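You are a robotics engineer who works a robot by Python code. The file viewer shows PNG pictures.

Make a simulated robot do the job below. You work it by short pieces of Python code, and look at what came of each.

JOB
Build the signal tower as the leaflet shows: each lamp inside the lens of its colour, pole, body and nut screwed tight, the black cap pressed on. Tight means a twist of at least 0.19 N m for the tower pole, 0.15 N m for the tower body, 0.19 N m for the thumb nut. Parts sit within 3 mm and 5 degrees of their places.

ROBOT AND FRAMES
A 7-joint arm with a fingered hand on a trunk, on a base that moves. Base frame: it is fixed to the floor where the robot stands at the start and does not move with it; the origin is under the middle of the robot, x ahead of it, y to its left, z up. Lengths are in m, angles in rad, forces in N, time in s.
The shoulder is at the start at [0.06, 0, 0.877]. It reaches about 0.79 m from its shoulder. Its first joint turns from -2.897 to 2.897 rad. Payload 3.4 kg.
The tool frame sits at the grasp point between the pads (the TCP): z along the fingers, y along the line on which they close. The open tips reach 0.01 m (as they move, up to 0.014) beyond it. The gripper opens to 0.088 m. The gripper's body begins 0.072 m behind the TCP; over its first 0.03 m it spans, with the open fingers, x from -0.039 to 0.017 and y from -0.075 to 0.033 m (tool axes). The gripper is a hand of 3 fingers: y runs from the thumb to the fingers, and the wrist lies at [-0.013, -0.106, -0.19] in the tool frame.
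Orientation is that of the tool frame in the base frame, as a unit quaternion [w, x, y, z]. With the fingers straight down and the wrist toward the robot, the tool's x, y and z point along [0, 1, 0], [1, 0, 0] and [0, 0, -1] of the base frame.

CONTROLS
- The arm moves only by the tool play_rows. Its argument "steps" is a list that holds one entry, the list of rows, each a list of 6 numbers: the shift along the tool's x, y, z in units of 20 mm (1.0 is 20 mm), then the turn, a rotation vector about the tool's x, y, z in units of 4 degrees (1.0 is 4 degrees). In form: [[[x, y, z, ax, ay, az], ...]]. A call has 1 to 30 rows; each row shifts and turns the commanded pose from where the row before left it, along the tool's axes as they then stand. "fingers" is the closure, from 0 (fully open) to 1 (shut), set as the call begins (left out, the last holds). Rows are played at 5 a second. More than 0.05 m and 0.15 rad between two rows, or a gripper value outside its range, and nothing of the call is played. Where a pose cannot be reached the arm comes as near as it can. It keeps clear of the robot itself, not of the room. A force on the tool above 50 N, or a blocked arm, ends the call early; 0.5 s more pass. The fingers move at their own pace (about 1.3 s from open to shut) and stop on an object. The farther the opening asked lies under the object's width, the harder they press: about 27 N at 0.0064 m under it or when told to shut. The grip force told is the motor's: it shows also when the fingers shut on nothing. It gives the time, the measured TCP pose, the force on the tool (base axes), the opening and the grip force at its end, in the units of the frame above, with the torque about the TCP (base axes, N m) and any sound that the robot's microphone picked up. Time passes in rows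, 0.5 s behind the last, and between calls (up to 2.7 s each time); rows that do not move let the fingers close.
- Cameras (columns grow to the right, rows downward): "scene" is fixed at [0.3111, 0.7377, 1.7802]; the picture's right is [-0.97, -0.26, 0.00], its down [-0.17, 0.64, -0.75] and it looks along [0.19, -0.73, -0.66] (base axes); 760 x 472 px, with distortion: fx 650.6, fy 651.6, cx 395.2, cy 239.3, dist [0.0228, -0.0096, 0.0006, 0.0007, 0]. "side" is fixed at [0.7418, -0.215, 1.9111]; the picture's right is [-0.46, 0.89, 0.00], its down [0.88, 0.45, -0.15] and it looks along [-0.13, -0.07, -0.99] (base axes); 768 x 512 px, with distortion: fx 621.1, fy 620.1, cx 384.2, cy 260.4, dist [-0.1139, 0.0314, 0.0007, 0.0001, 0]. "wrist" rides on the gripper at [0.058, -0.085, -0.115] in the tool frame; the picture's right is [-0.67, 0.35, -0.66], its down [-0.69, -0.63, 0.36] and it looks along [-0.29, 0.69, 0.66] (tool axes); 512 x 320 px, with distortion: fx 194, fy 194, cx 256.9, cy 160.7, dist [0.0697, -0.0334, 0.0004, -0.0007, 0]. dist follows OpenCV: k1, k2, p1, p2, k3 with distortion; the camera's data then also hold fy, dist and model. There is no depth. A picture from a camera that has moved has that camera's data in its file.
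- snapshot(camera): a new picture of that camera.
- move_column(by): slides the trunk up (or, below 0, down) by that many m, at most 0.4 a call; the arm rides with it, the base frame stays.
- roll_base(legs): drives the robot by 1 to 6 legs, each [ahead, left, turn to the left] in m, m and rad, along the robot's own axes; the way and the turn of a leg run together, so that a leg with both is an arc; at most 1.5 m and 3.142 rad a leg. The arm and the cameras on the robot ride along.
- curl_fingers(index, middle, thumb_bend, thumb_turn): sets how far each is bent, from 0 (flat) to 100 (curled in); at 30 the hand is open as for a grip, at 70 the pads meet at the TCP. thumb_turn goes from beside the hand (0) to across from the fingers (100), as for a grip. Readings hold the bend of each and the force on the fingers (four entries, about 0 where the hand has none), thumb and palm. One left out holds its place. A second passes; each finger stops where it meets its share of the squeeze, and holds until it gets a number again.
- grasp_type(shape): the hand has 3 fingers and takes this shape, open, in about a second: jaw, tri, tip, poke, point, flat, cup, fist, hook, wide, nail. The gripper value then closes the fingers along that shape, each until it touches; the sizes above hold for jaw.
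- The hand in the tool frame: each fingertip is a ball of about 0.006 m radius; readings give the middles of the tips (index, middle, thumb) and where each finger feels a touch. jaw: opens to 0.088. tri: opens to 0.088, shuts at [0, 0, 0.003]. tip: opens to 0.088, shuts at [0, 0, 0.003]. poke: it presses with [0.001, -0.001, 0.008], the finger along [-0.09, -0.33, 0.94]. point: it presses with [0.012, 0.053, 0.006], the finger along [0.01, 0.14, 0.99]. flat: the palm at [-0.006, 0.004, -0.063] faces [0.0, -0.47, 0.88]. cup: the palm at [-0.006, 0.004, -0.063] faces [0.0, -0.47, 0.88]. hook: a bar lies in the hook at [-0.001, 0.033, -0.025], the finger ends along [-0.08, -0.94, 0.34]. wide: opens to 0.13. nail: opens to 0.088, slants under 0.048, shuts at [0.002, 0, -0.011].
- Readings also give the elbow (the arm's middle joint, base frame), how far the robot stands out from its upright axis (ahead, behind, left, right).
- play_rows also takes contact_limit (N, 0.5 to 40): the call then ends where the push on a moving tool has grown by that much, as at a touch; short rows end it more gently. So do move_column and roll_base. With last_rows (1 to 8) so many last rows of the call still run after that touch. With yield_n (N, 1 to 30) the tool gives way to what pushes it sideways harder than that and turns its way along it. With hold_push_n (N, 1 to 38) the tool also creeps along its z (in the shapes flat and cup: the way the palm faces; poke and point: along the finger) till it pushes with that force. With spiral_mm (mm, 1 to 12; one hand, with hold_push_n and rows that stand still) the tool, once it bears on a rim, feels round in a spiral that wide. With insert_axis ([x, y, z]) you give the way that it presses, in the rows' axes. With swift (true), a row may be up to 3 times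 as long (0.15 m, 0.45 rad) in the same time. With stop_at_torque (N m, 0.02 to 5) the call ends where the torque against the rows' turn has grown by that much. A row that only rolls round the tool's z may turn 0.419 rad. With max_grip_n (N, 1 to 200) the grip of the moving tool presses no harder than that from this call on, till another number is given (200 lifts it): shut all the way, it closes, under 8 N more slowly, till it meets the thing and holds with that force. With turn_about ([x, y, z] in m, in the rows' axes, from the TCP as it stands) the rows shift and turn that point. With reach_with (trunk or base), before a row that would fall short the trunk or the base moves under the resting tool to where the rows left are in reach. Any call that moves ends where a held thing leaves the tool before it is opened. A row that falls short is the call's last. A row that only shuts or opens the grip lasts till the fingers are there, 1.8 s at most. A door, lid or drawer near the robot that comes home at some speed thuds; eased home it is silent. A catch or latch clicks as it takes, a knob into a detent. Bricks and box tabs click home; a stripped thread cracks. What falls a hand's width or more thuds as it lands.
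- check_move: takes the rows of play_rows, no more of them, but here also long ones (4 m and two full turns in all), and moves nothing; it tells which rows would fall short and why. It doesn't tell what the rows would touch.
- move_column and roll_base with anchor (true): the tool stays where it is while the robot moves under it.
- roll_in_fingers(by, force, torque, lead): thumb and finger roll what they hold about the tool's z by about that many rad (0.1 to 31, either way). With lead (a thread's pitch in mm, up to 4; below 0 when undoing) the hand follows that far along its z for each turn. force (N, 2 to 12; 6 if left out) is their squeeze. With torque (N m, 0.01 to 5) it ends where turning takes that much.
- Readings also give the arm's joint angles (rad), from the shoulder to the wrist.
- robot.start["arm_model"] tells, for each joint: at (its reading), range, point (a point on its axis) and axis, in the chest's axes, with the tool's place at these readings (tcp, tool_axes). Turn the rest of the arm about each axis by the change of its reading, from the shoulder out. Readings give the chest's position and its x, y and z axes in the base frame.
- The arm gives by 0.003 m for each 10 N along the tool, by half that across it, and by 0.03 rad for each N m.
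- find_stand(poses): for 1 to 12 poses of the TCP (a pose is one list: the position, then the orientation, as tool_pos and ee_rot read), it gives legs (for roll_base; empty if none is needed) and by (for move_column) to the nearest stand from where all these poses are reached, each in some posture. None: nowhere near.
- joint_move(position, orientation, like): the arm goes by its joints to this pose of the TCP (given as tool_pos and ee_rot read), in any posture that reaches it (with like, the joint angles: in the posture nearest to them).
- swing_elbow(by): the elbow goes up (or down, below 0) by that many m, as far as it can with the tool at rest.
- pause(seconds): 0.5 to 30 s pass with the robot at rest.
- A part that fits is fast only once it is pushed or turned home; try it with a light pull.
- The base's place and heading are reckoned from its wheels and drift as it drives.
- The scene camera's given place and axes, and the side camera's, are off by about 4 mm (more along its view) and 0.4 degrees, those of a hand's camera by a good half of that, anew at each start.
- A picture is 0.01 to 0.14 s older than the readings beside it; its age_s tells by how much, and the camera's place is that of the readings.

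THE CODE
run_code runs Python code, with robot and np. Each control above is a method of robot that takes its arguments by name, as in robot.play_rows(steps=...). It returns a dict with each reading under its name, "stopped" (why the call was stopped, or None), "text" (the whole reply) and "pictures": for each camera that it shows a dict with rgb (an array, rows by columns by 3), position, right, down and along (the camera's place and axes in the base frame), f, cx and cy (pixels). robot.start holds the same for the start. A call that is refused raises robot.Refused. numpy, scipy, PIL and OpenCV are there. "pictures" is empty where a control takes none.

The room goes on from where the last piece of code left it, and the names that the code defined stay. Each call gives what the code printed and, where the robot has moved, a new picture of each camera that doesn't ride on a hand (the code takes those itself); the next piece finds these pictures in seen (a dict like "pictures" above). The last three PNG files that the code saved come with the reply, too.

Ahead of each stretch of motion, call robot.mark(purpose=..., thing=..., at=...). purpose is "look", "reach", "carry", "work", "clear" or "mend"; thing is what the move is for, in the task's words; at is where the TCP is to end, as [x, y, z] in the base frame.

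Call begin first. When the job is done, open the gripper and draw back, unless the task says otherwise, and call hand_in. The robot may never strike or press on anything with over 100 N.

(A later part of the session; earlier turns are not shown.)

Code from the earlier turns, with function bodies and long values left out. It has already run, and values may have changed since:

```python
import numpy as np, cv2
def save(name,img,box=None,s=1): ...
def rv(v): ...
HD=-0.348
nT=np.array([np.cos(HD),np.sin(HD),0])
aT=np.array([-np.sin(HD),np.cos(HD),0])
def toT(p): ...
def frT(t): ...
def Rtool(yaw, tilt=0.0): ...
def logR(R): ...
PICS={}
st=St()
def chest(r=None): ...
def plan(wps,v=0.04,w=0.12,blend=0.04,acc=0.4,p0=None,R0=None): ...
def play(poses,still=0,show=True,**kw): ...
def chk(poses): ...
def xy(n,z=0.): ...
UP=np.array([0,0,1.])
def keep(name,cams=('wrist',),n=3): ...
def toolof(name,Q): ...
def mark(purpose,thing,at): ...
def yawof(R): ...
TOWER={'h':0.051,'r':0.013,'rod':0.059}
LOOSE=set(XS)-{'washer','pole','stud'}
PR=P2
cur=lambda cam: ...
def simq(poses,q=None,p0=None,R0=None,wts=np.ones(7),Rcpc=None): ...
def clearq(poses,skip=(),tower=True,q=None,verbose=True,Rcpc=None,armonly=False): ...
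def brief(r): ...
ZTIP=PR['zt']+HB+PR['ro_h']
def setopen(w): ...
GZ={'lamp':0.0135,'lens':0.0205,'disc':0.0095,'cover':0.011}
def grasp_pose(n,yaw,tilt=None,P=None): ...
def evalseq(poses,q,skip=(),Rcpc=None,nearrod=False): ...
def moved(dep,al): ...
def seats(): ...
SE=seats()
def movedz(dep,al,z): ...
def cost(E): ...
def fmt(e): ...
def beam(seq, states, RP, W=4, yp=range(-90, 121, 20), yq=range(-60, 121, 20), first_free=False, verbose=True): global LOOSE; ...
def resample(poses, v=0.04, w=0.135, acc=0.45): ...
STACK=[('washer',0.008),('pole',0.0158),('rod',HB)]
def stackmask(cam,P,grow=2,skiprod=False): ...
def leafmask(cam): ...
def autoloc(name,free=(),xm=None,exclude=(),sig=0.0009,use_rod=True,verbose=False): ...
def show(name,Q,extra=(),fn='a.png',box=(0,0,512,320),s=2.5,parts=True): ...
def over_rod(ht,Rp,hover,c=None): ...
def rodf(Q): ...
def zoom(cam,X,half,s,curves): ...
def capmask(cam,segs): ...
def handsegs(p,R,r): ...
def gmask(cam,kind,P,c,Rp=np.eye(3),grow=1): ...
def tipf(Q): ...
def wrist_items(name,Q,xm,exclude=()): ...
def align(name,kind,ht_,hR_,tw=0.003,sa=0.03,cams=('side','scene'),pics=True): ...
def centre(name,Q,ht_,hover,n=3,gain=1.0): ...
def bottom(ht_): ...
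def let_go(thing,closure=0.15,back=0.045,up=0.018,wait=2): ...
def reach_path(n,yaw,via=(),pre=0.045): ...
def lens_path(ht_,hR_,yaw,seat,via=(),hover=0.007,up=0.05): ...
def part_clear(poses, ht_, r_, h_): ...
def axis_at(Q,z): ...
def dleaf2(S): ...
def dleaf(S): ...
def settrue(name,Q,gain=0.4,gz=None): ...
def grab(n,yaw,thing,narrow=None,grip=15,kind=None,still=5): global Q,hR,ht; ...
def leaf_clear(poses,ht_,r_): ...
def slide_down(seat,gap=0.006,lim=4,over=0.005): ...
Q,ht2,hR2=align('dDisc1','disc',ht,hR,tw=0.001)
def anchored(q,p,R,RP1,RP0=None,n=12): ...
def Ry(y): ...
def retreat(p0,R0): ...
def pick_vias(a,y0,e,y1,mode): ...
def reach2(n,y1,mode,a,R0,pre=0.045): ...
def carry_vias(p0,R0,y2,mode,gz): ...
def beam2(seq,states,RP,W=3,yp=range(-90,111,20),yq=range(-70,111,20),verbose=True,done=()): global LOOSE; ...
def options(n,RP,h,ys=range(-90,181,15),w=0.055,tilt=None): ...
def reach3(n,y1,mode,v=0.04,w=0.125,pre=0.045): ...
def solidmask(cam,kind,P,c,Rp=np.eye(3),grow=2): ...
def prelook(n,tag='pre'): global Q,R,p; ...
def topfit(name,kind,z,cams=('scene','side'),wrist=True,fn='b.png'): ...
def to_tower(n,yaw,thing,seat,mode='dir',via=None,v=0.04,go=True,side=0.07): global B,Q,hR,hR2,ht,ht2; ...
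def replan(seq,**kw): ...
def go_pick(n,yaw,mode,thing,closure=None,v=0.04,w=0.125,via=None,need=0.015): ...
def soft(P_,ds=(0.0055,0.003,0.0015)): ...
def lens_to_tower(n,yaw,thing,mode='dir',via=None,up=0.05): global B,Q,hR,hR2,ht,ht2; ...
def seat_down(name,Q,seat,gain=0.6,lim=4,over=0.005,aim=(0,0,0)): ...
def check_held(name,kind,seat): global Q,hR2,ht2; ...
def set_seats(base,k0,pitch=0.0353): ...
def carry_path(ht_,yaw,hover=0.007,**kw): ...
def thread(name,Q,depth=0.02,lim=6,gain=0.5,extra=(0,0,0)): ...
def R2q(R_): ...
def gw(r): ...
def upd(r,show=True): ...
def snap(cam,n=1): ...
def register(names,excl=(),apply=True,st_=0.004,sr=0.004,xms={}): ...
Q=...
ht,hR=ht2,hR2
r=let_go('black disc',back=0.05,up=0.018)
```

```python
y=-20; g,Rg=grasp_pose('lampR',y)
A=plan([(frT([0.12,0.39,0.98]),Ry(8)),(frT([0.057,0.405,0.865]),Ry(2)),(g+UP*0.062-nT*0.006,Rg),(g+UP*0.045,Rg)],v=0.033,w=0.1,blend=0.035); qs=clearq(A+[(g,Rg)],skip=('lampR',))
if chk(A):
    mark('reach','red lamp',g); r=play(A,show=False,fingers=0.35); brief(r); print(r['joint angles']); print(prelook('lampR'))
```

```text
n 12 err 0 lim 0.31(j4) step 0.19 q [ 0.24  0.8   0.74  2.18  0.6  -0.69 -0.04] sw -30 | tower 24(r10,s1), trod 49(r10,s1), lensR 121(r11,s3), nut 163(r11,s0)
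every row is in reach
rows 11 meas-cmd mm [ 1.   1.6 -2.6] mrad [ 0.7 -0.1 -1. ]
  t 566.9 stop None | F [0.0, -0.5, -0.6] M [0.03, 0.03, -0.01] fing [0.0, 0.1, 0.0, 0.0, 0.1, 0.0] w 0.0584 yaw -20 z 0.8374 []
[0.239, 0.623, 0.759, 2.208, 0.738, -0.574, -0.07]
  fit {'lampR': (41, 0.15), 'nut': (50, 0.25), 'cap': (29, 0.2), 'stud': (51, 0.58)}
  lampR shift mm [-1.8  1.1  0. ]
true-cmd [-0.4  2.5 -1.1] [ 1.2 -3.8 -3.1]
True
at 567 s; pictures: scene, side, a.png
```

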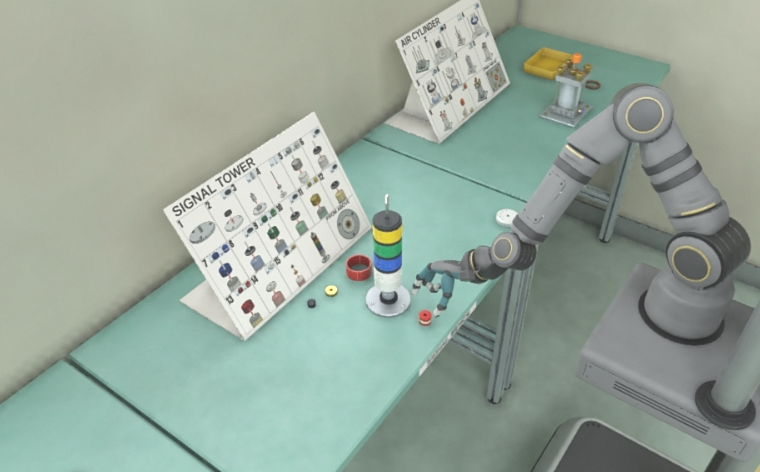

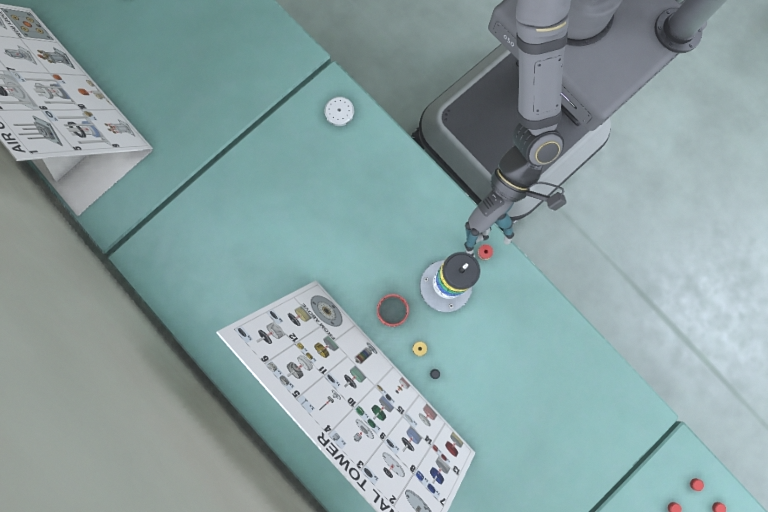

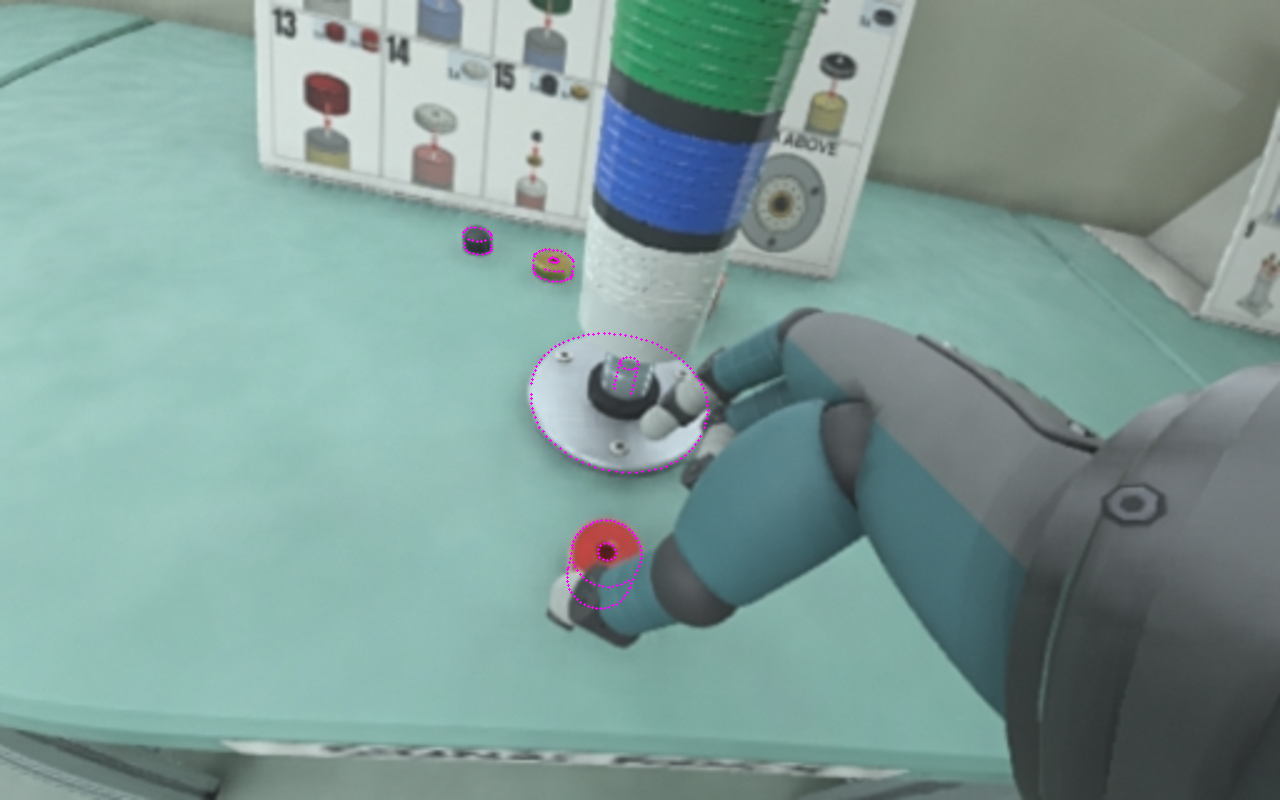

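```python
print(grab('lampR',-20,'red lamp',narrow=0.5,still=4))
hR=toolof('glampR',Q)[1].T
for y in (10,20,30):
    via=[(frT([0.05,0.43,0.87]),Ry(-5)),(frT([0.085,0.39,0.98]),Ry(y*0.5))]
    B=carry_path(ht,y,via=via,hR_=hR,up=0.035,side=0.06); setopen(0.026); print(y,part_clear(B,ht,0.013,0.02),end=' '); qs=clearq(B,skip=('lampR',)); print('   min q2 %.2f'%min(q_[1] for q_ in qs))
    via=[(np.r_[st.cp[:2]-nT[:2]*0.005,ZTIP-0.045],Ry(-10))]
    B=carry_path(ht,y,via=via,hR_=hR,side=0.06); print(y,'up',part_clear(B,ht,0.013,0.02),end=' '); qs=clearq(B,skip=('lampR',)); print('   min q2 %.2f'%min(q_[1] for q_ in qs))
```

```text
rows 6 meas-cmd mm [ 0.4 -0.3 -0.3] mrad [ 1.3 -2.7  1.4]
  t 568.5 stop None | F [0.4, -0.5, -0.5] M [-0.01, 0.01, 0.0] fing [0.0, 0.0, 0.0, 0.0, 0.0, 0.0] w 0.0428 yaw -20 z 0.7947 []
  grasp err mm [ 0.6 -0.2 -0.5] part moved [ 0.5 -0.4  0. ] (95, 0.29)
true-cmd [-0.1 -0.1  0.5] [ 1.3 -1.9  1. ]
rows 5 meas-cmd mm [-0.8  1.  -1.1] mrad [ 1.2 -1.8 -0.7]
  t 570.7 stop None | F [-0.6, 0.3, 1.9] M [-0.03, 0.04, 0.02] fing [13.1, 0.0, 0.0, 0.0, 13.1, 0.0] w 0.0185 yaw -20 z 0.7938 []
  touch [[0.0003, 0.0108, 0.0044], None, [0.0011, -0.0138, 0.0034]]
n [61] med px [0.25]
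held in tool mm [-5.2 -1.5 12.7] tilt mrad -26 10 {'h_x': 0.45, 'h_y': 0.29, 'h_z': 0.43, 'h_a': 14.17, 'h_b': 18.67}
true-cmd [0.  0.1 0. ] [ 0.7 -1.7 -0.2]
True
10 32.8 n 15 err 0 lim 0.31(j4) step 0.23 q [ 0.49  0.54  0.97  1.41 -0.05  0.65  0.27] sw -27 | trod 16(r14,s6), tower 28(r0,s3), lensR 125(r0,s3), nut 173(r0,s1)
   min q2 0.38
10 up 33.1 n 14 err 0 lim 0.04(j5) step 1.17 q [ 0.64  0.73  1.3   1.41  2.64 -0.7  -2.61] sw -44 | trod 16(r13,s6), tower 25(r4,s3), lensR 125(r0,s3), nut 173(r0,s1)
   min q2 0.08
20 32.7 n 15 err 0 lim 0.31(j4) step 0.24 q [ 0.49  0.67  1.03  1.28 -0.05  0.79  0.08] sw -35 | trod 16(r14,s6), tower 28(r0,s3), lensR 125(r0,s3), nut 173(r0,s1)
   min q2 0.51
20 up 33.1 n 15 err 0 lim 0.09(j5) step 1.13 q [ 0.6   0.89  1.38  1.28  2.62 -0.85 -2.81] sw -55 | trod 16(r14,s6), tower 25(r4,s3), lensR 125(r0,s3), nut 173(r0,s1)
   min q2 0.08
30 32.7 n 15 err 0 lim 0.31(j4) step 0.23 q [ 0.44  0.8   1.07  1.11 -0.08  0.96 -0.07] sw -43 | trod 16(r14,s6), tower 28(r0,s3), lensR 125(r0,s3), nut 173(r0,s1)
   min q2 0.54
30 up 33.2 n 16 err 0 lim 0.01(j7) step 0.97 q [ 0.52  1.03  1.46  1.11  2.58 -1.03 -2.99] sw -66 | trod 16(r15,s6), tower 25(r4,s3), lensR 125(r0,s3), nut 173(r0,s1)
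   min q2 0.11
at 571 s; pictures: scene, side, a.png
```

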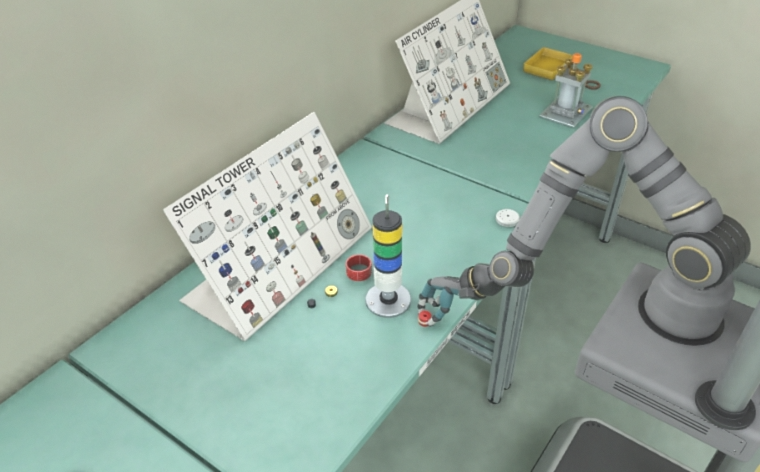

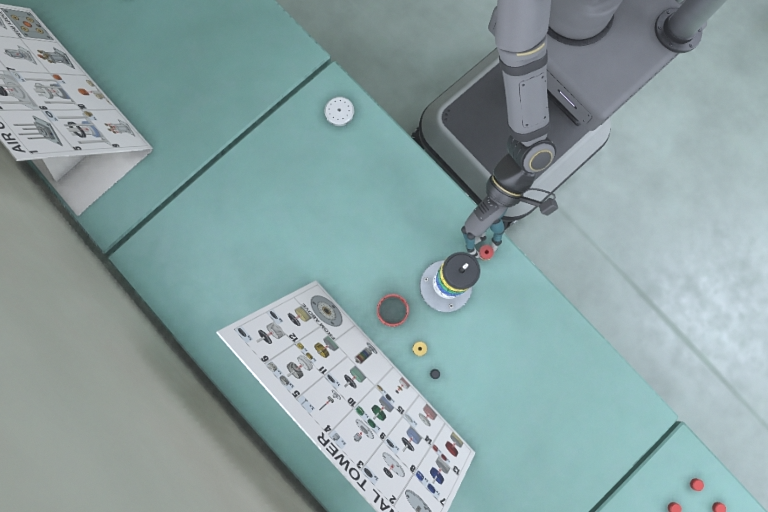

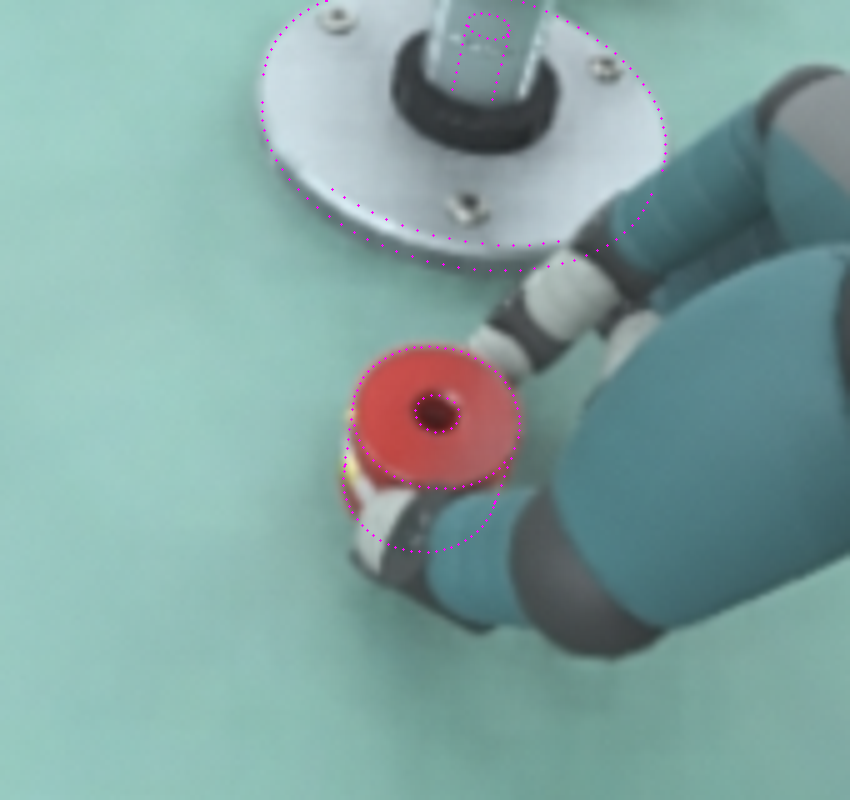

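```python
via=[(frT([0.05,0.43,0.87]),Ry(-5)),(frT([0.085,0.39,0.98]),Ry(10))]
B=carry_path(ht,20,via=via,hR_=hR,up=0.035,side=0.06)
if chk(B):
    mark('carry','red lamp',np.r_[B[-1][0][:2],PR['zt']+SE['lampR']+GZ['lamp']])
    r=play(B,show=False); brief(r); LOOSE.discard('lampR'); print(r.get('touch'),r['joint angles'])
    keep('olampR',cams=('wrist','side','scene'),n=3); Q,ht2,hR2=align('olampR','lamp',ht,hR,tw=0.001,sa=0.02)
    p,R=toolof('olampR',Q); print('true-cmd',np.round((p-st.cp)*1e3,1))
```

```text
every row is in reach
rows 15 meas-cmd mm [ 1.8 -2.8 -2.3] mrad [ 0.7  6.9 -2.3]
  t 574.1 stop None | F [0.4, 0.2, 0.0] M [0.01, 0.01, -0.01] fing [12.3, 0.0, 0.0, 0.0, 12.3, 0.1] w 0.0182 yaw 20 z 1.0766 []
[[0.0003, 0.011, 0.0033], None, [0.0013, -0.0133, 0.0027]] [0.468, 0.677, 1.002, 1.26, -0.038, 0.803, 0.07]
n [59] med px [0.2]
held in tool mm [-3.  -1.2 13.7] tilt mrad 0 11 {'h_x': 0.47, 'h_y': 0.25, 'h_z': 0.62, 'h_a': 13.2, 'h_b': 14.25}
n [0, 58, 0, 48, 6, 59, 37, 36, 0] med px [None, 0.17, None, 0.34, 0.42, 0.22, 0.16, 0.28, None]
held-tip mm [1.7 1.  5.8] tilt -2 10 tower -2.0 0.0 in tool [-2.8 -1.3 13.5] sd {'h_x': 0.37, 'h_y': 0.36, 'h_a': 11.48, 'h_b': 13.0, 'tw_a': 1.0, 'tw_b': 1.0}
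true-cmd [ 1.5 -1.4 -1.7]
at 574 s; pictures: scene, side, a.png
```

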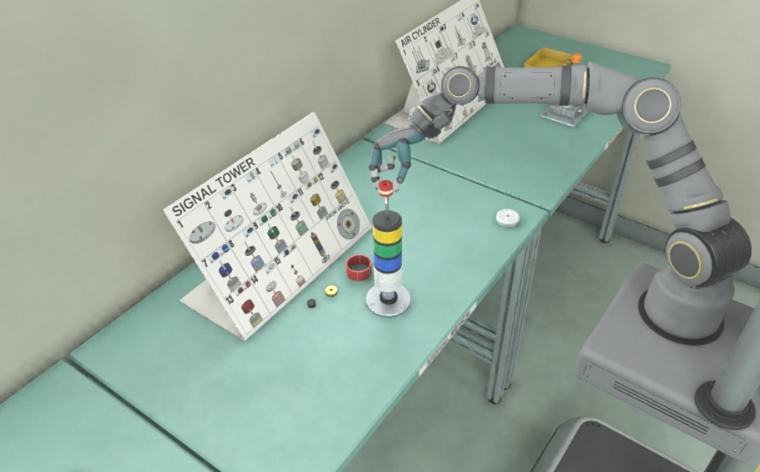

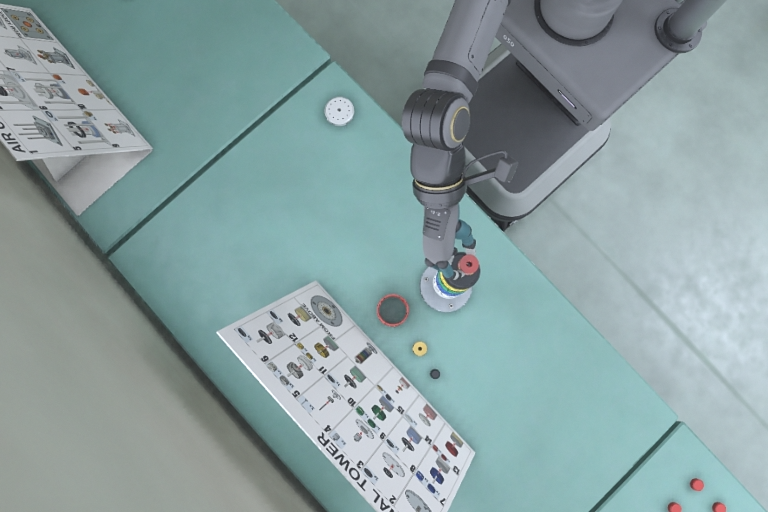

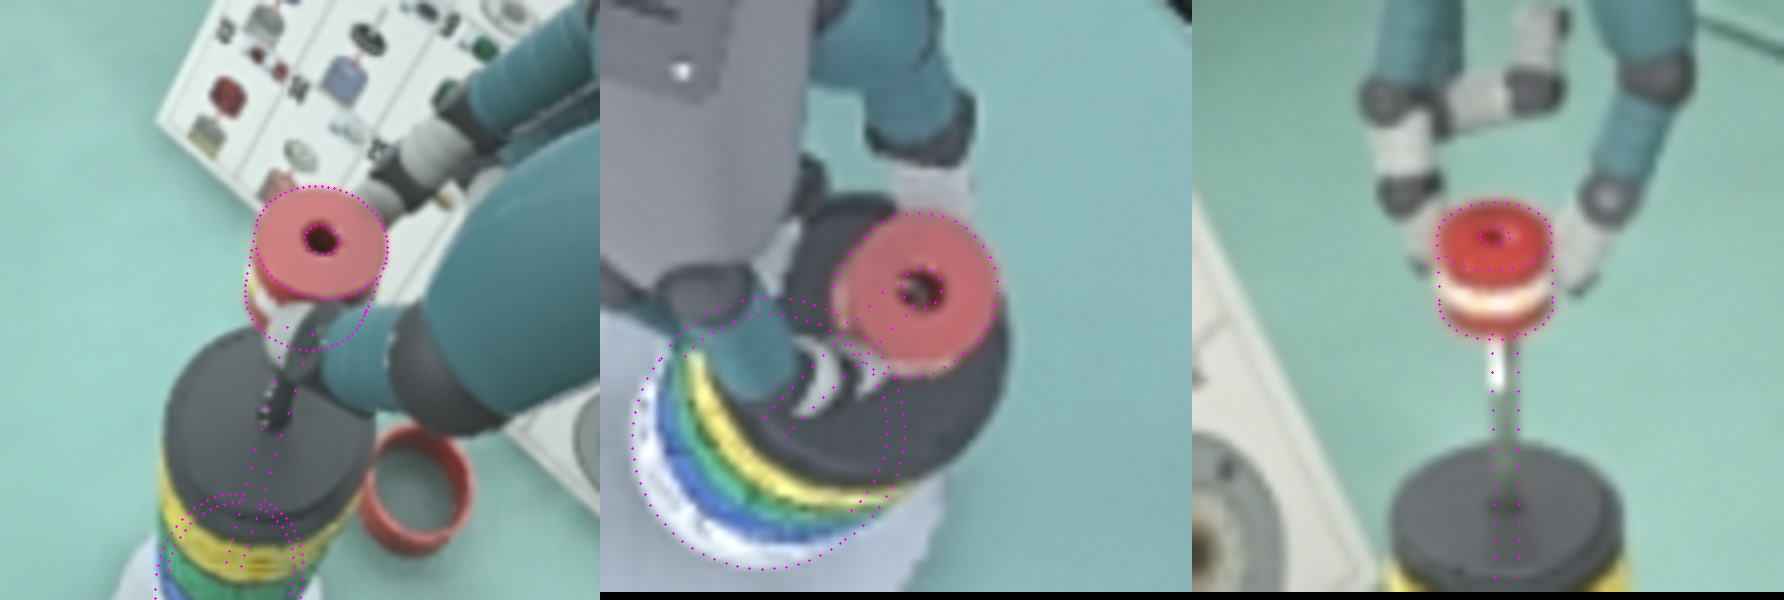

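```python
ht,hR=ht2,hR2
r=thread('olampR',Q,depth=0.016,gain=0.55)
if r['stopped'] is None:
    r=slide_down(SE['lampR']); keep('dlampR',n=2); save('a.png',PICS['dlampR']['wrist']['rgb'],box=(130,90,350,290),s=4)
else: off=check_held('tlampR','lamp',ZTIP-PR['zt'])
```

```text
true-cmd [ 1.5 -1.4 -1.7] [-1.2  6.9 -2.7]
  shift [-1.  -1.6  0. ]
rows 10 meas-cmd mm [ 0.5  0.9 -1.1] mrad [ 1.1  4.5 -1.4]
  t 576.5 stop None | F [0.0, -0.7, 0.5] M [-0.04, 0.0, -0.01] fing [12.6, 0.0, 0.0, 0.0, 13.0, 0.0] w 0.0183 yaw 20 z 1.0507 []
  bottom-tip -19.5 [[-0.0005, 0.0114, 0.0033], None, [0.0014, -0.0142, 0.0032]]
rows 3 meas-cmd mm [ 2.  -0.7 -3.1] mrad [ 1.1  4.5 -1.4]
  t 577.6 stop None | F [-0.4, -0.2, 0.3] M [-0.02, 0.0, 0.01] fing [12.5, 0.0, 0.0, 0.0, 13.1, 0.1] w 0.018 yaw 20 z 1.0204 []
rows 8 meas-cmd mm [-0.6 -0.   4.9] mrad [ 1.1  1.8 -2.2]
  t 579.3 stop stopped in row 6: the force on the tool changed by as much as was asked; the commanded pose now lies on the row's line, as far along as the tool got | F [1.2, 0.1, 2.5] M [0.0, -0.01, 0.0] fing [13.7, 0.0, 0.1, 0.0, 13.2, 0.0] w 0.0184 yaw 20 z 1.0174 []
  bottom 223.0 seat 223.1 [[0.0007, 0.011, 0.0033], None, [0.0007, -0.014, 0.0028]]
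at 579 s; pictures: scene, side, a.png
```

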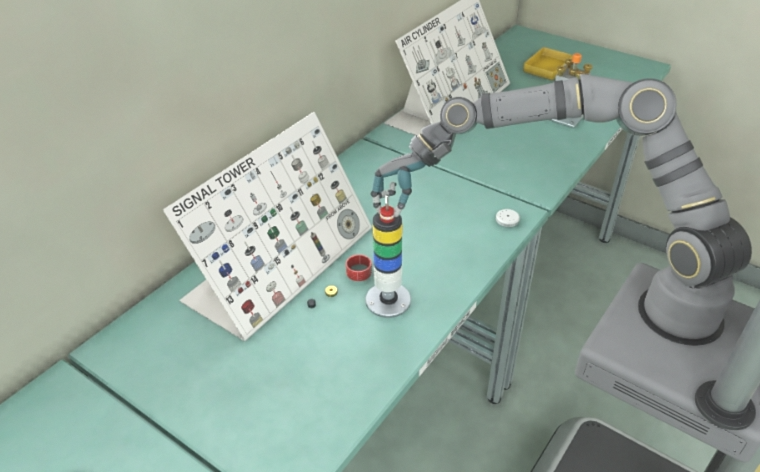

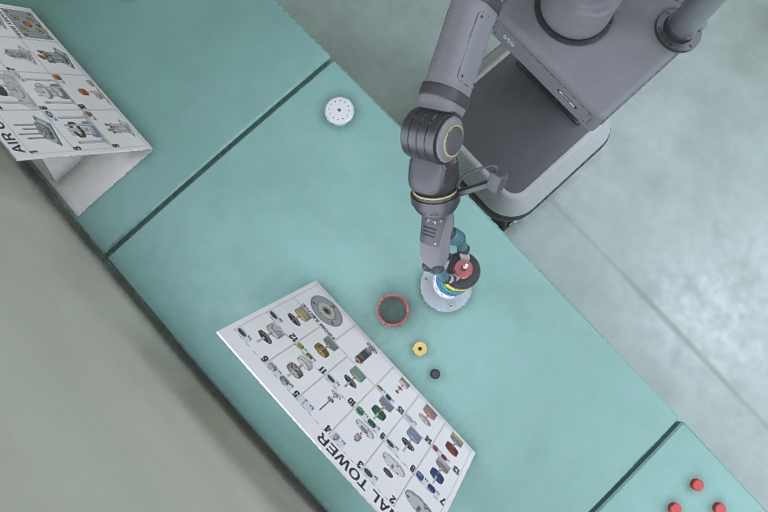

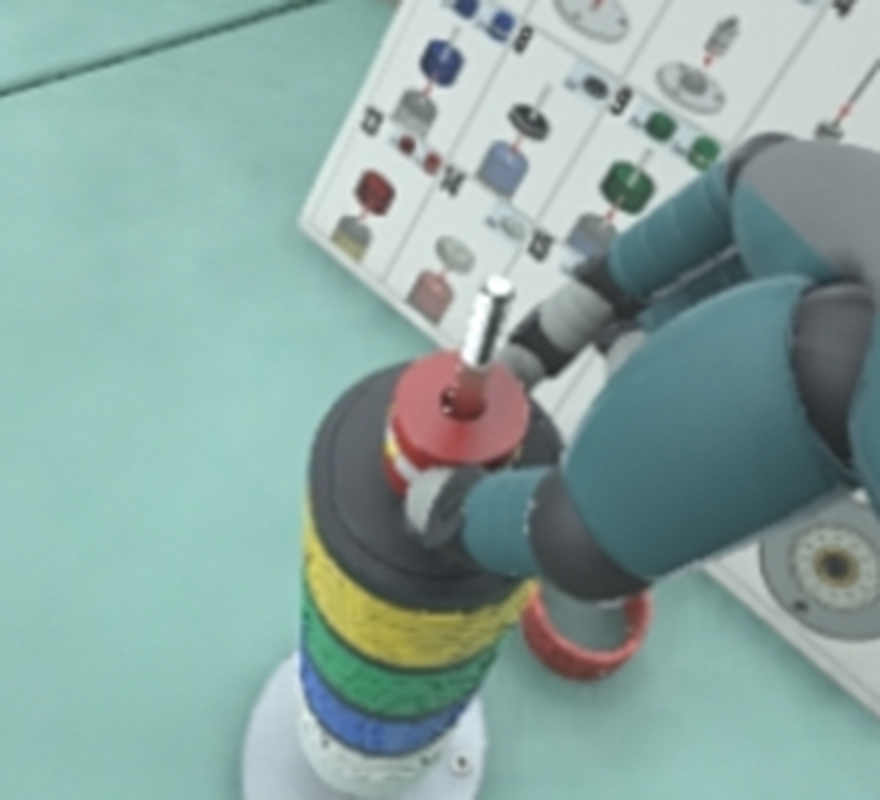

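```python
STACK.append(('lamp',0.223)); TOWER['h']=0.2425
GZ['nut']=0.0095; GZ['cap']=0.0098
def Rz_(y): return Rtool(HD+np.radians(y),0.)
def gp_down(n,y,P=None):
    P=P or PR; R_=Rz_(y); return np.array([P[n+'_x'],P[n+'_y'],P['zt']+GZ[n]])+R_[:,1]*0.0013,R_
q=np.array(st.r['joint angles']); a=retreat(st.cp,st.cR); qa=simq([(a,st.cR)])[-1]; RPB=chest()
for key in [(-0.24,0.27,1.04),(-0.21,0.25,1.04),(-0.25,0.33,1.04)]:
    RP=movedz(*key); d=RP[1]-RPB[1]; print(key,toT(a+d).round(3))
    S=beam2([('lensR',SE['lensR']),('cover',SE['top4'])],[(0,qa,st.cp+d,st.cR,[])],RP,W=3,yp=range(10,91,10),yq=range(20,91,15))
    h0=TOWER['h']; L0=set(LOOSE); TOWER['h']=0.26; LOOSE-={'lensR','cover'}
    c0,q1,p1,R1,h=S[0]; a1=retreat(p1,R1); q1=simq([(a1,R1)],q1,Rcpc=RP)[-1]; setopen(0.042)
    for y in (85,95,105):
        g,Rg=gp_down('nut',y); A=plan([(frT([0.255,0.47,1.03]),rv(logR(Rg@R1.T)*0.8)@R1),(g+UP*0.12,Rg),(g,Rg)],p0=a1,R0=R1,v=0.035); e=evalseq(A[1:],q1,('nut',),RP); print('  nut',y,fmt(e),'err %.0f'%(e['err']*1e3),e['q'].round(1))
        for y2 in (50,70):
            t=np.r_[xy('stud')[:2],ZTIP+0.018]; Bq=plan([(np.r_[g[:2],ZTIP-0.02],Rg),(t+UP*0.025+nT*0.05,Rz_(y2)),(t+UP*0.025,Rz_(y2)),(t,Rz_(y2))],p0=g,R0=Rg); e2=evalseq(Bq[:-2],e['q'],('nut',),RP); print('      top',y2,fmt(e2),'err %.0f'%(e2['err']*1e3),e2['q'].round(1))
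        g,Rg=gp_down('cap',y); e=evalseq(plan([(g,Rg)],p0=g+UP*0.2,R0=Rg),e['q'],('nut','cap'),RP); print('  cap',y,fmt(e),'err %.0f'%(e['err']*1e3),e['q'].round(1))
    TOWER['h']=h0; LOOSE=L0
```

```text
(-0.24, 0.27, 1.04) [0.293 0.433 1.041]
cost 16.6
    lensR pick 50 dir n7 lim 0.69 st 0.16 22:leaf [ 0.5  1.4  1.   1.2 -0.2  0.8 -0.7]
    lensR place 50 dir n12 lim 0.73 st 0.17 30:leaf n4 lim 0.86 st 0.06 67:tower [ 0.8  0.7  1.3  1.7  0.1  0.9 -0.4]
    cover pick 40 dir n13 lim 0.73 st 0.17 27:tower [ 1.5  1.2  0.9  1.6 -0.2  1.1 -1.2]
    cover place 65 dir n16 lim 0.63 st 0.15 36:tower n3 lim 0.76 st 0.06 76:tower [ 0.7  0.8  1.3  1.5  0.   1.2 -0.6]
  nut 85 n12 lim 0.66 st 0.09 5:tower err 0 [ 0.2  1.3  1.   1.1 -0.5  0.8 -1.1]
      top 50 n12 lim 0.74 st 0.22 5:tower err 0 [ 0.8  0.3  1.3  1.6 -0.1  0.9 -0.4]
      top 70 n10 lim 0.74 st 0.22 5:tower err 0 [ 0.7  0.5  1.4  1.4 -0.1  1.1 -0.7]
  cap 85 n7 lim 0.61 st 0.44 5:tower err 0 [-0.   1.4  1.   0.8 -0.5  0.9 -1.1]
  nut 95 n13 lim 0.56 st 0.11 10:cap err 0 [ 0.1  1.4  1.   0.9 -0.4  1.  -1.3]
      top 50 n13 lim 0.64 st 0.20 15:cap err 0 [ 0.8  0.3  1.3  1.6 -0.1  0.9 -0.4]
      top 70 n11 lim 0.60 st 0.22 15:cap err 0 [ 0.7  0.5  1.4  1.5 -0.1  1.1 -0.7]
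  cap 95 n7 lim 0.21 st 0.64 2:tower err 3 [-0.1  1.5  1.   0.5 -0.4  1.1 -1.3]
  nut 105 n14 lim 0.39 st 0.12 14:cap err 0 [ 0.   1.5  1.1  0.7 -0.4  1.2 -1.5]
      top 50 n15 lim 0.00 st 0.83 18:cap err 993 [-2.9  2.1  1.5  0.   0.   2.  -3. ]
      top 70 n12 lim 0.00 st 0.91 18:cap err 948 [-2.9  2.1  1.2  0.  -0.3  2.  -2.9]
  cap 105 n7 lim 0.18 st 0.45 -12:tower err 12 [-0.3  1.6  1.   0.2 -0.4  1.3 -1.5]
(-0.21, 0.25, 1.04) [0.323 0.413 1.041]
cost 16.5
    lensR pick 60 dir n8 lim 0.69 st 0.15 23:leaf [ 0.4  1.4  1.   1.2 -0.2  0.9 -0.8]
    lensR place 65 dir n12 lim 0.61 st 0.18 31:leaf n4 lim 0.82 st 0.06 67:tower [ 0.7  0.8  1.3  1.6  0.   1.  -0.5]
    cover pick 70 cw n14 lim 0.53 st 0.11 30:tower [ 1.4  1.2  0.9  1.5 -0.4  1.4 -1.4]
    cover place 80 dir n16 lim 0.49 st 0.15 36:tower n3 lim 0.60 st 0.07 76:tower [ 0.5  0.9  1.3  1.4  0.   1.3 -0.7]
  nut 85 n12 lim 0.55 st 0.12 5:tower err 0 [ 0.2  1.3  1.   1.3 -0.4  0.7 -1. ]
      top 50 n12 lim 0.82 st 0.35 5:tower err 0 [ 1.   0.2  1.5  1.7  0.1  0.8 -0.5]
      top 70 n10 lim 0.82 st 0.25 5:tower err 0 [ 0.8  0.4  1.5  1.6 -0.   1.  -0.7]
  cap 85 n7 lim 0.71 st 0.40 5:tower err 0 [ 0.   1.3  0.9  1.  -0.4  0.7 -1. ]
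  nut 95 n12 lim 0.51 st 0.11 10:cap err 0 [ 0.2  1.3  1.   1.1 -0.4  0.9 -1.2]
      top 50 n13 lim 0.75 st 0.31 15:cap err 0 [ 1.   0.2  1.5  1.7  0.1  0.8 -0.5]
      top 70 n11 lim 0.74 st 0.25 15:cap err 0 [ 0.8  0.4  1.5  1.6 -0.   1.  -0.7]
  cap 95 n7 lim 0.63 st 0.44 19:tower err 0 [-0.1  1.4  1.   0.8 -0.4  0.9 -1.2]
  nut 105 n12 lim 0.45 st 0.12 14:cap err 0 [ 0.1  1.4  1.   0.9 -0.4  1.  -1.4]
      top 50 n15 lim 0.59 st 0.32 18:cap err 0 [ 1.   0.2  1.5  1.7  0.1  0.8 -0.5]
      top 70 n12 lim 0.57 st 0.23 18:cap err 0 [ 0.8  0.4  1.5  1.6 -0.   1.  -0.7]
  cap 105 n7 lim 0.20 st 0.71 15:tower err 2 [-0.2  1.5  1.   0.5 -0.4  1.2 -1.4]
(-0.25, 0.33, 1.04) [0.283 0.493 1.041]
cost 16.4
    lensR pick 50 dir n7 lim 0.67 st 0.19 22:leaf [ 0.6  1.4  1.   1.1 -0.2  1.  -0.8]
    lensR place 50 dir n12 lim 0.66 st 0.18 30:leaf n4 lim 0.86 st 0.06 67:tower [ 1.   0.7  1.3  1.7  0.1  1.  -0.5]
    cover pick 20 dir n13 lim 0.79 st 0.17 28:tower [ 1.6  1.2  0.9  1.5 -0.1  1.  -1.1]
    cover place 50 dir n16 lim 0.73 st 0.13 36:tower n3 lim 0.89 st 0.06 76:tower [ 1.   0.7  1.3  1.6  0.1  1.  -0.5]
  nut 85 n13 lim 0.71 st 0.10 5:tower err 0 [ 0.3  1.3  1.   1.1 -0.4  0.9 -1.2]
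      top 50 n12 lim 0.75 st 0.27 5:tower err 0 [ 1.   0.3  1.4  1.6  0.   0.9 -0.6]
      top 70 n10 lim 0.73 st 0.23 5:tower err 0 [ 0.9  0.6  1.4  1.5 -0.1  1.1 -0.8]
  cap 85 n7 lim 0.66 st 0.37 -1:tower err 0 [ 0.1  1.4  1.   0.9 -0.4  0.9 -1.2]
  nut 95 n14 lim 0.57 st 0.11 10:cap err 0 [ 0.3  1.4  1.   0.9 -0.4  1.  -1.4]
      top 50 n13 lim 0.60 st 0.24 15:cap err 0 [ 1.   0.3  1.4  1.6  0.   0.9 -0.6]
      top 70 n11 lim 0.56 st 0.24 15:cap err 0 [ 0.9  0.5  1.4  1.5 -0.1  1.1 -0.8]
  cap 95 n7 lim 0.40 st 0.51 -2:tower err 0 [ 0.   1.5  1.   0.7 -0.4  1.1 -1.4]
  nut 105 n15 lim 0.40 st 0.12 14:cap err 0 [ 0.2  1.5  1.   0.7 -0.4  1.2 -1.6]
      top 50 n15 lim 0.34 st 0.29 18:cap err 0 [ 1.   0.3  1.4  1.6  0.   0.9 -0.6]
      top 70 n12 lim 0.32 st 0.35 18:cap err 0 [ 0.9  0.5  1.4  1.5 -0.1  1.1 -0.9]
  cap 105 n7 lim 0.17 st 0.53 -24:tower err 7 [-0.2  1.6  1.   0.2 -0.4  1.4 -1.6]
at 579 s; pictures: none, as the robot has not moved
```

```python
S=beam2([('lensR',SE['lensR']),('cover',SE['top4'])],[(0,q,st.cp,st.cR,[])],RPB,W=3,yp=range(-30,41,6),yq=range(-30,46,15))
h0=TOWER['h']; L0=set(LOOSE); TOWER['h']=0.26; LOOSE-={'lensR','cover'}
try:
  for s_ in S[:2]:
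    c0,q1,p1,R1,h=s_; a1=retreat(p1,R1)+UP*0.03; q1=simq([(a1,R1)],q1,Rcpc=RPB)[-1]; print('from yaw',round(yawof(R1)),q1.round(1))
    for key in [(-0.28,0.66,1.04),(-0.25,0.72,1.04),(-0.30,0.58,1.04)]:
        RP=movedz(*key); d=RP[1]-RPB[1]; print(key,toT(a1+d).round(3)); setopen(0.042)
        for y in (-55,-40):
            g,Rg=gp_down('nut',y); A=plan([(frT([0.25,0.60,1.0]),rv(logR(Rg@R1.T)*0.9)@R1),(g+UP*0.1,Rg),(g,Rg)],p0=a1+d,R0=R1,v=0.035); e=evalseq(A[1:],q1,('nut',),RP); print('  nut',y,fmt(e),'err %.0f'%(e['err']*1e3),e['q'].round(1))
            for y2 in (-40,0):
                t=np.r_[xy('stud')[:2],ZTIP+0.018]; Bq=plan([(np.r_[g[:2],ZTIP-0.0],Rg),(t+UP*0.025+nT*0.05,Rz_(y2)),(t+UP*0.025,Rz_(y2)),(t,Rz_(y2))],p0=g,R0=Rg); e2=evalseq(Bq[:-2],e['q'],('nut',),RP); print('      top',y2,fmt(e2),'err %.0f'%(e2['err']*1e3),e2['q'].round(1))
finally:
    TOWER['h']=h0; LOOSE=L0
```

```text
cost 18.3
    lensR pick 18 dir n7 lim 0.60 st 0.15 19:leaf [ 0.2  1.5  0.9  0.7 -0.1  0.6 -0.3]
    lensR place 0 late n12 lim 0.64 st 0.21 26:tower n4 lim 0.94 st 0.08 67:tower [ 0.4  0.5  0.8  1.6 -0.1  0.4  0.4]
    cover pick -12 dir n12 lim 0.61 st 0.19 59:tower [ 1.5  1.1  0.9  1.8 -0.1  0.3 -0.6]
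    cover place 15 dir n16 lim 0.66 st 0.16 36:tower n3 lim 1.12 st 0.07 76:tower [ 0.5  0.7  1.   1.4 -0.1  0.6  0.2]
from yaw 15 [ 0.6  0.7  1.1  1.3 -0.1  0.8  0.1]
(-0.28, 0.66, 1.04) [0.248 0.825 1.091]
  nut -55 n17 lim 1.04 st 0.13 23:cap err 0 [ 0.2  0.9  0.1  1.5 -1.1  0.6  1.7]
      top -40 n11 lim 0.95 st 0.21 26:cap err 0 [ 0.7  0.1  0.4  1.5 -0.4  0.9  0.5]
      top 0 n15 lim 0.97 st 0.23 26:cap err 0 [ 1.1  0.3  0.8  1.5  0.1  0.9 -0.5]
  nut -40 n16 lim 1.00 st 0.13 23:leaf err 0 [ 0.2  0.9  0.   1.5 -1.1  0.4  1.5]
      top -40 n11 lim 1.01 st 0.13 26:tower err 0 [ 0.7  0.2  0.4  1.5 -0.4  0.9  0.5]
      top 0 n13 lim 1.00 st 0.24 26:tower err 0 [ 1.2  0.3  0.8  1.5  0.1  0.9 -0.5]
(-0.25, 0.72, 1.04) [0.278 0.885 1.091]
  nut -55 n17 lim 0.94 st 0.13 23:cap err 0 [ 0.3  0.8  0.1  1.6 -1.2  0.5  1.7]
      top -40 n11 lim 0.99 st 0.25 26:cap err 0 [ 0.9  0.1  0.5  1.6 -0.3  0.8  0.3]
      top 0 n15 lim 0.99 st 0.22 26:cap err 0 [ 1.3  0.3  0.8  1.4  0.1  1.  -0.6]
  nut -40 n16 lim 0.90 st 0.12 23:leaf err 0 [ 0.3  0.8 -0.   1.6 -1.1  0.2  1.4]
      top -40 n11 lim 0.92 st 0.13 26:tower err 0 [ 1.   0.1  0.5  1.6 -0.3  0.8  0.3]
      top 0 n13 lim 0.92 st 0.23 26:tower err 0 [ 1.4  0.3  0.9  1.4  0.1  1.  -0.6]
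(-0.3, 0.58, 1.04) [0.228 0.745 1.091]
  nut -55 n17 lim 1.01 st 0.15 23:cap err 0 [ 0.   1.   0.1  1.3 -1.   0.7  1.7]
      top -40 n11 lim 0.83 st 0.17 26:cap err 0 [ 0.4  0.2  0.3  1.5 -0.5  1.   0.8]
      top 0 n15 lim 0.85 st 0.26 26:cap err 0 [ 0.9  0.2  0.6  1.5  0.1  0.8 -0.3]
  nut -40 n16 lim 1.08 st 0.14 23:leaf err 0 [ 0.   0.9  0.1  1.5 -1.1  0.5  1.6]
      top -40 n11 lim 0.99 st 0.14 26:tower err 0 [ 0.4  0.2  0.4  1.5 -0.5  1.   0.8]
      top 0 n13 lim 1.03 st 0.26 26:tower err 0 [ 0.9  0.2  0.7  1.5  0.1  0.8 -0.3]
from yaw -15 [ 0.6  0.2  1.   1.7 -0.2  0.5  0.9]
(-0.28, 0.66, 1.04) [0.224 0.824 1.091]
  nut -55 n15 lim 0.89 st 0.10 23:cap err 0 [ 0.3  0.9  0.2  1.5 -1.2  0.7  1.7]
      top -40 n11 lim 0.92 st 0.21 26:cap err 0 [ 0.9  0.2  0.6  1.5 -0.4  0.9  0.6]
      top 0 n15 lim 0.94 st 0.22 26:cap err 0 [ 1.3  0.3  1.   1.5 -0.   0.9 -0.4]
  nut -40 n15 lim 0.88 st 0.10 23:leaf err 0 [ 0.3  0.9  0.2  1.5 -1.3  0.4  1.6]
      top -40 n11 lim 1.01 st 0.13 26:tower err 0 [ 0.9  0.2  0.6  1.5 -0.4  0.9  0.6]
      top 0 n13 lim 1.00 st 0.23 26:tower err 0 [ 1.3  0.3  1.   1.5 -0.1  0.9 -0.4]
(-0.25, 0.72, 1.04) [0.254 0.884 1.091]
  nut -55 n16 lim 0.84 st 0.10 23:cap err 0 [ 0.4  0.9  0.2  1.6 -1.3  0.5  1.7]
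      top -40 n11 lim 0.99 st 0.25 26:cap err 0 [ 1.1  0.2  0.6  1.6 -0.3  0.8  0.3]
      top 0 n15 lim 0.99 st 0.21 26:cap err 0 [ 1.5  0.4  1.1  1.4 -0.   1.  -0.6]
  nut -40 n16 lim 0.83 st 0.13 23:leaf err 0 [ 0.4  0.8  0.1  1.6 -1.3  0.3  1.5]
      top -40 n11 lim 0.92 st 0.15 26:tower err 0 [ 1.1  0.2  0.7  1.6 -0.3  0.8  0.4]
      top 0 n13 lim 0.92 st 0.23 27:tower err 0 [ 1.5  0.4  1.1  1.4 -0.1  1.  -0.5]
(-0.3, 0.58, 1.04) [0.204 0.744 1.091]
  nut -55 n14 lim 0.92 st 0.18 23:cap err 0 [ 0.1  1.   0.3  1.3 -1.2  0.8  1.8]
      top -40 n11 lim 0.79 st 0.17 26:cap err 0 [ 0.6  0.2  0.6  1.5 -0.5  1.   0.8]
      top 0 n15 lim 0.81 st 0.26 26:cap err 0 [ 1.1  0.2  0.9  1.5 -0.1  0.8 -0.2]
  nut -40 n13 lim 0.92 st 0.17 23:leaf err 0 [ 0.2  0.9  0.2  1.5 -1.3  0.6  1.7]
      top -40 n11 lim 0.96 st 0.15 25:tower err 0 [ 0.6  0.2  0.6  1.5 -0.5  1.   0.8]
      top 0 n13 lim 1.00 st 0.26 25:tower err 0 [ 1.1  0.2  1.   1.5 -0.1  0.8 -0.2]
at 579 s; pictures: none, as the robot has not moved
```

```python
r=let_go('red lamp',closure=0.21,back=0.05,up=0.01)
y=20; g,Rg=grasp_pose('lensR',y); setopen(0.07)
A=plan([(np.r_[g[:2]-aT[:2]*0.022-nT[:2]*0.008,1.0],Rg),(g+UP*0.08-nT*0.003,Rg),(g+UP*0.045,Rg)],v=0.033,w=0.1,blend=0.035); qs=clearq(A[1:]+[(g,Rg)],skip=('lensR',))
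if r['stopped'] is None and chk(A+[(g,Rg)]):
    mark('reach','red lens',g); r=play(A,show=False); brief(r); print(r['joint angles']); print(prelook('lensR'))
```

```text
rows 6 meas-cmd mm [ 1.  -1.  -1.1] mrad [ 1.1  4.5 -1.4]
  t 582.3 stop None | F [0.2, 0.3, 0.6] M [0.01, 0.0, 0.0] fing [0.1, 0.0, 0.0, 0.1, 0.0, 0.1] w 0.0709 yaw 20 z 1.0263 []
n 9 err 0 lim 0.58(j2) step 0.23 q [ 0.19  1.48  0.86  0.65 -0.14  0.7  -0.33] sw -49 | leaf 20(r8,s3), tower 30(r6,s22), trod 55(r6,s22), nut 56(r8,s0)
every row is in reach
rows 9 meas-cmd mm [2.8 2.6 0.7] mrad [ 3.1  5.8 -2.3]
  t 585.2 stop None | F [0.6, 0.5, 0.2] M [-0.02, 0.0, -0.01] fing [0.0, 0.0, 0.0, 0.0, 0.1, 0.1] w 0.0709 yaw 20 z 0.8477 []
[0.194, 1.379, 0.827, 0.677, -0.11, 0.742, -0.274]
  fit {'lensR': (121, 0.22), 'nut': (65, 0.15), 'cap': (39, 0.12), 'stud': (24, 0.2)}
  lensR shift mm [0.1 0.3 0. ]
true-cmd [1.3 1.9 0.5] [ 2.8  5.  -1.3]
True
at 585 s; pictures: scene, side, a.png
```

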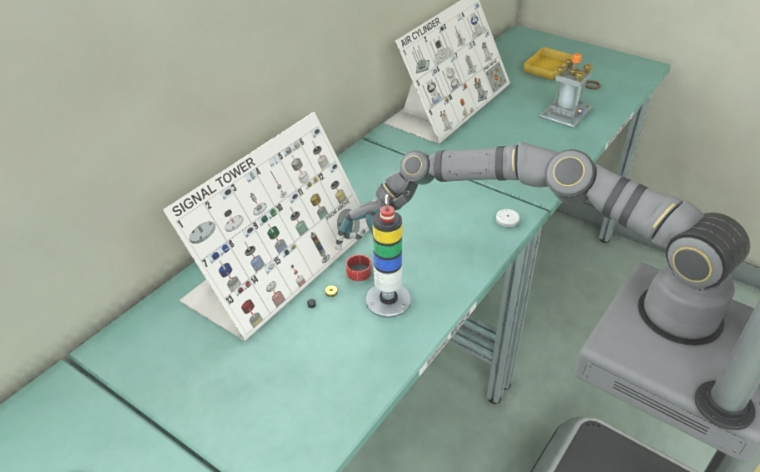

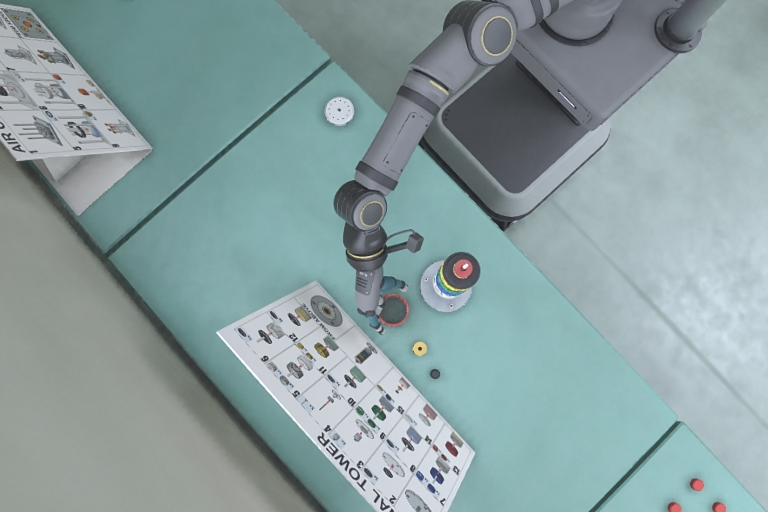

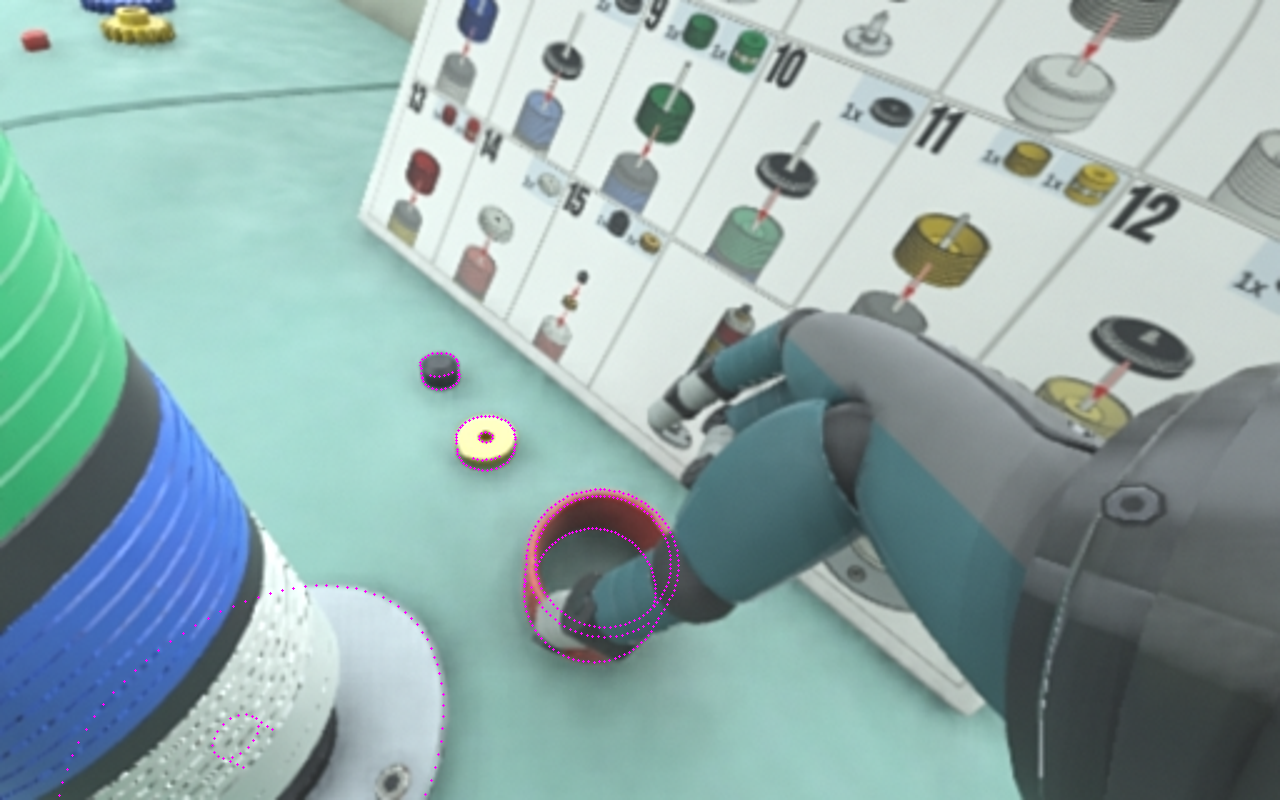

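```python
print(grab('lensR',20,'red lens',still=5))
hR=toolof('glensR',Q)[1].T
for y in (15,25):
    via=[(np.r_[st.cp[:2]-aT[:2]*0.02-nT[:2]*0.005,ZTIP-0.03],st.cR)]
    B=soft(lens_path(ht,hR,y,SE['lensR'],via=via,hover=0.016)); setopen(0.056); print(y,len(B),part_clear(B,ht,0.028,0.027),leaf_clear(B,ht,0.03),end=' '); qs=clearq(B[:-7],skip=('lensR',))
    print('   lens-tower',round(min(np.linalg.norm((p_+R_@ht-xy('stud'))[:2])-0.056 for p_,R_ in resample(B,v=0.005,acc=1) if (p_+R_@ht)[2]<PR['zt']+0.245 and np.linalg.norm((p_+R_@ht-xy('stud'))[:2])>0.006)*1e3))
```

```text
rows 6 meas-cmd mm [0.6 0.3 0.8] mrad [ 3.1  5.8 -2.3]
  t 586.8 stop None | F [0.8, 0.2, 0.9] M [0.0, 0.0, 0.02] fing [0.0, 0.1, 0.0, 0.0, 0.0, 0.0] w 0.0709 yaw 20 z 0.8028 []
  grasp err mm [ 0.3 -0.  -1. ] part moved [0.1 0.4 0. ] (167, 0.26)
true-cmd [-0.2  0.4  1. ] [ 3.5  6.2 -1.8]
rows 6 meas-cmd mm [1.  0.5 0.5] mrad [ 1.9  3.6 -1.7]
  t 589.4 stop None | F [-0.6, 0.4, 0.8] M [0.0, 0.01, 0.0] fing [14.2, 0.1, 0.0, 0.0, 14.2, 0.0] w 0.0497 yaw 20 z 0.8023 []
  touch [[-0.0005, 0.0289, 0.0042], None, [-0.0001, -0.0266, 0.0034]]
n [139] med px [0.23]
held in tool mm [-10.1   0.8  18.7] tilt mrad -13 -8 {'h_x': 0.3, 'h_y': 0.18, 'h_z': 0.37, 'h_a': 7.99, 'h_b': 6.16}
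true-cmd [0.3 0.6 0.7] [ 0.7  2.8 -1.5]
True
15 18 20.6 34.4 n 11 err 0 lim 0.46(j4) step 0.32 q [ 0.29  0.73  0.85  0.95 -0.06  0.95  0.15] sw -33 | leaf 27(r0,s3), tower 30(r0,s22), trod 51(r10,s6), nut 59(r0,s0)
   lens-tower 50
25 18 20.6 34.4 n 11 err 4 lim 0.22(j4) step 0.42 q [ 0.2   0.87  0.86  0.69 -0.05  1.15 -0.02] sw -39 | leaf 27(r0,s3), tower 30(r0,s22), trod 53(r10,s6), nut 59(r0,s0)
   lens-tower 50
at 589 s; pictures: scene, side, a.png
```

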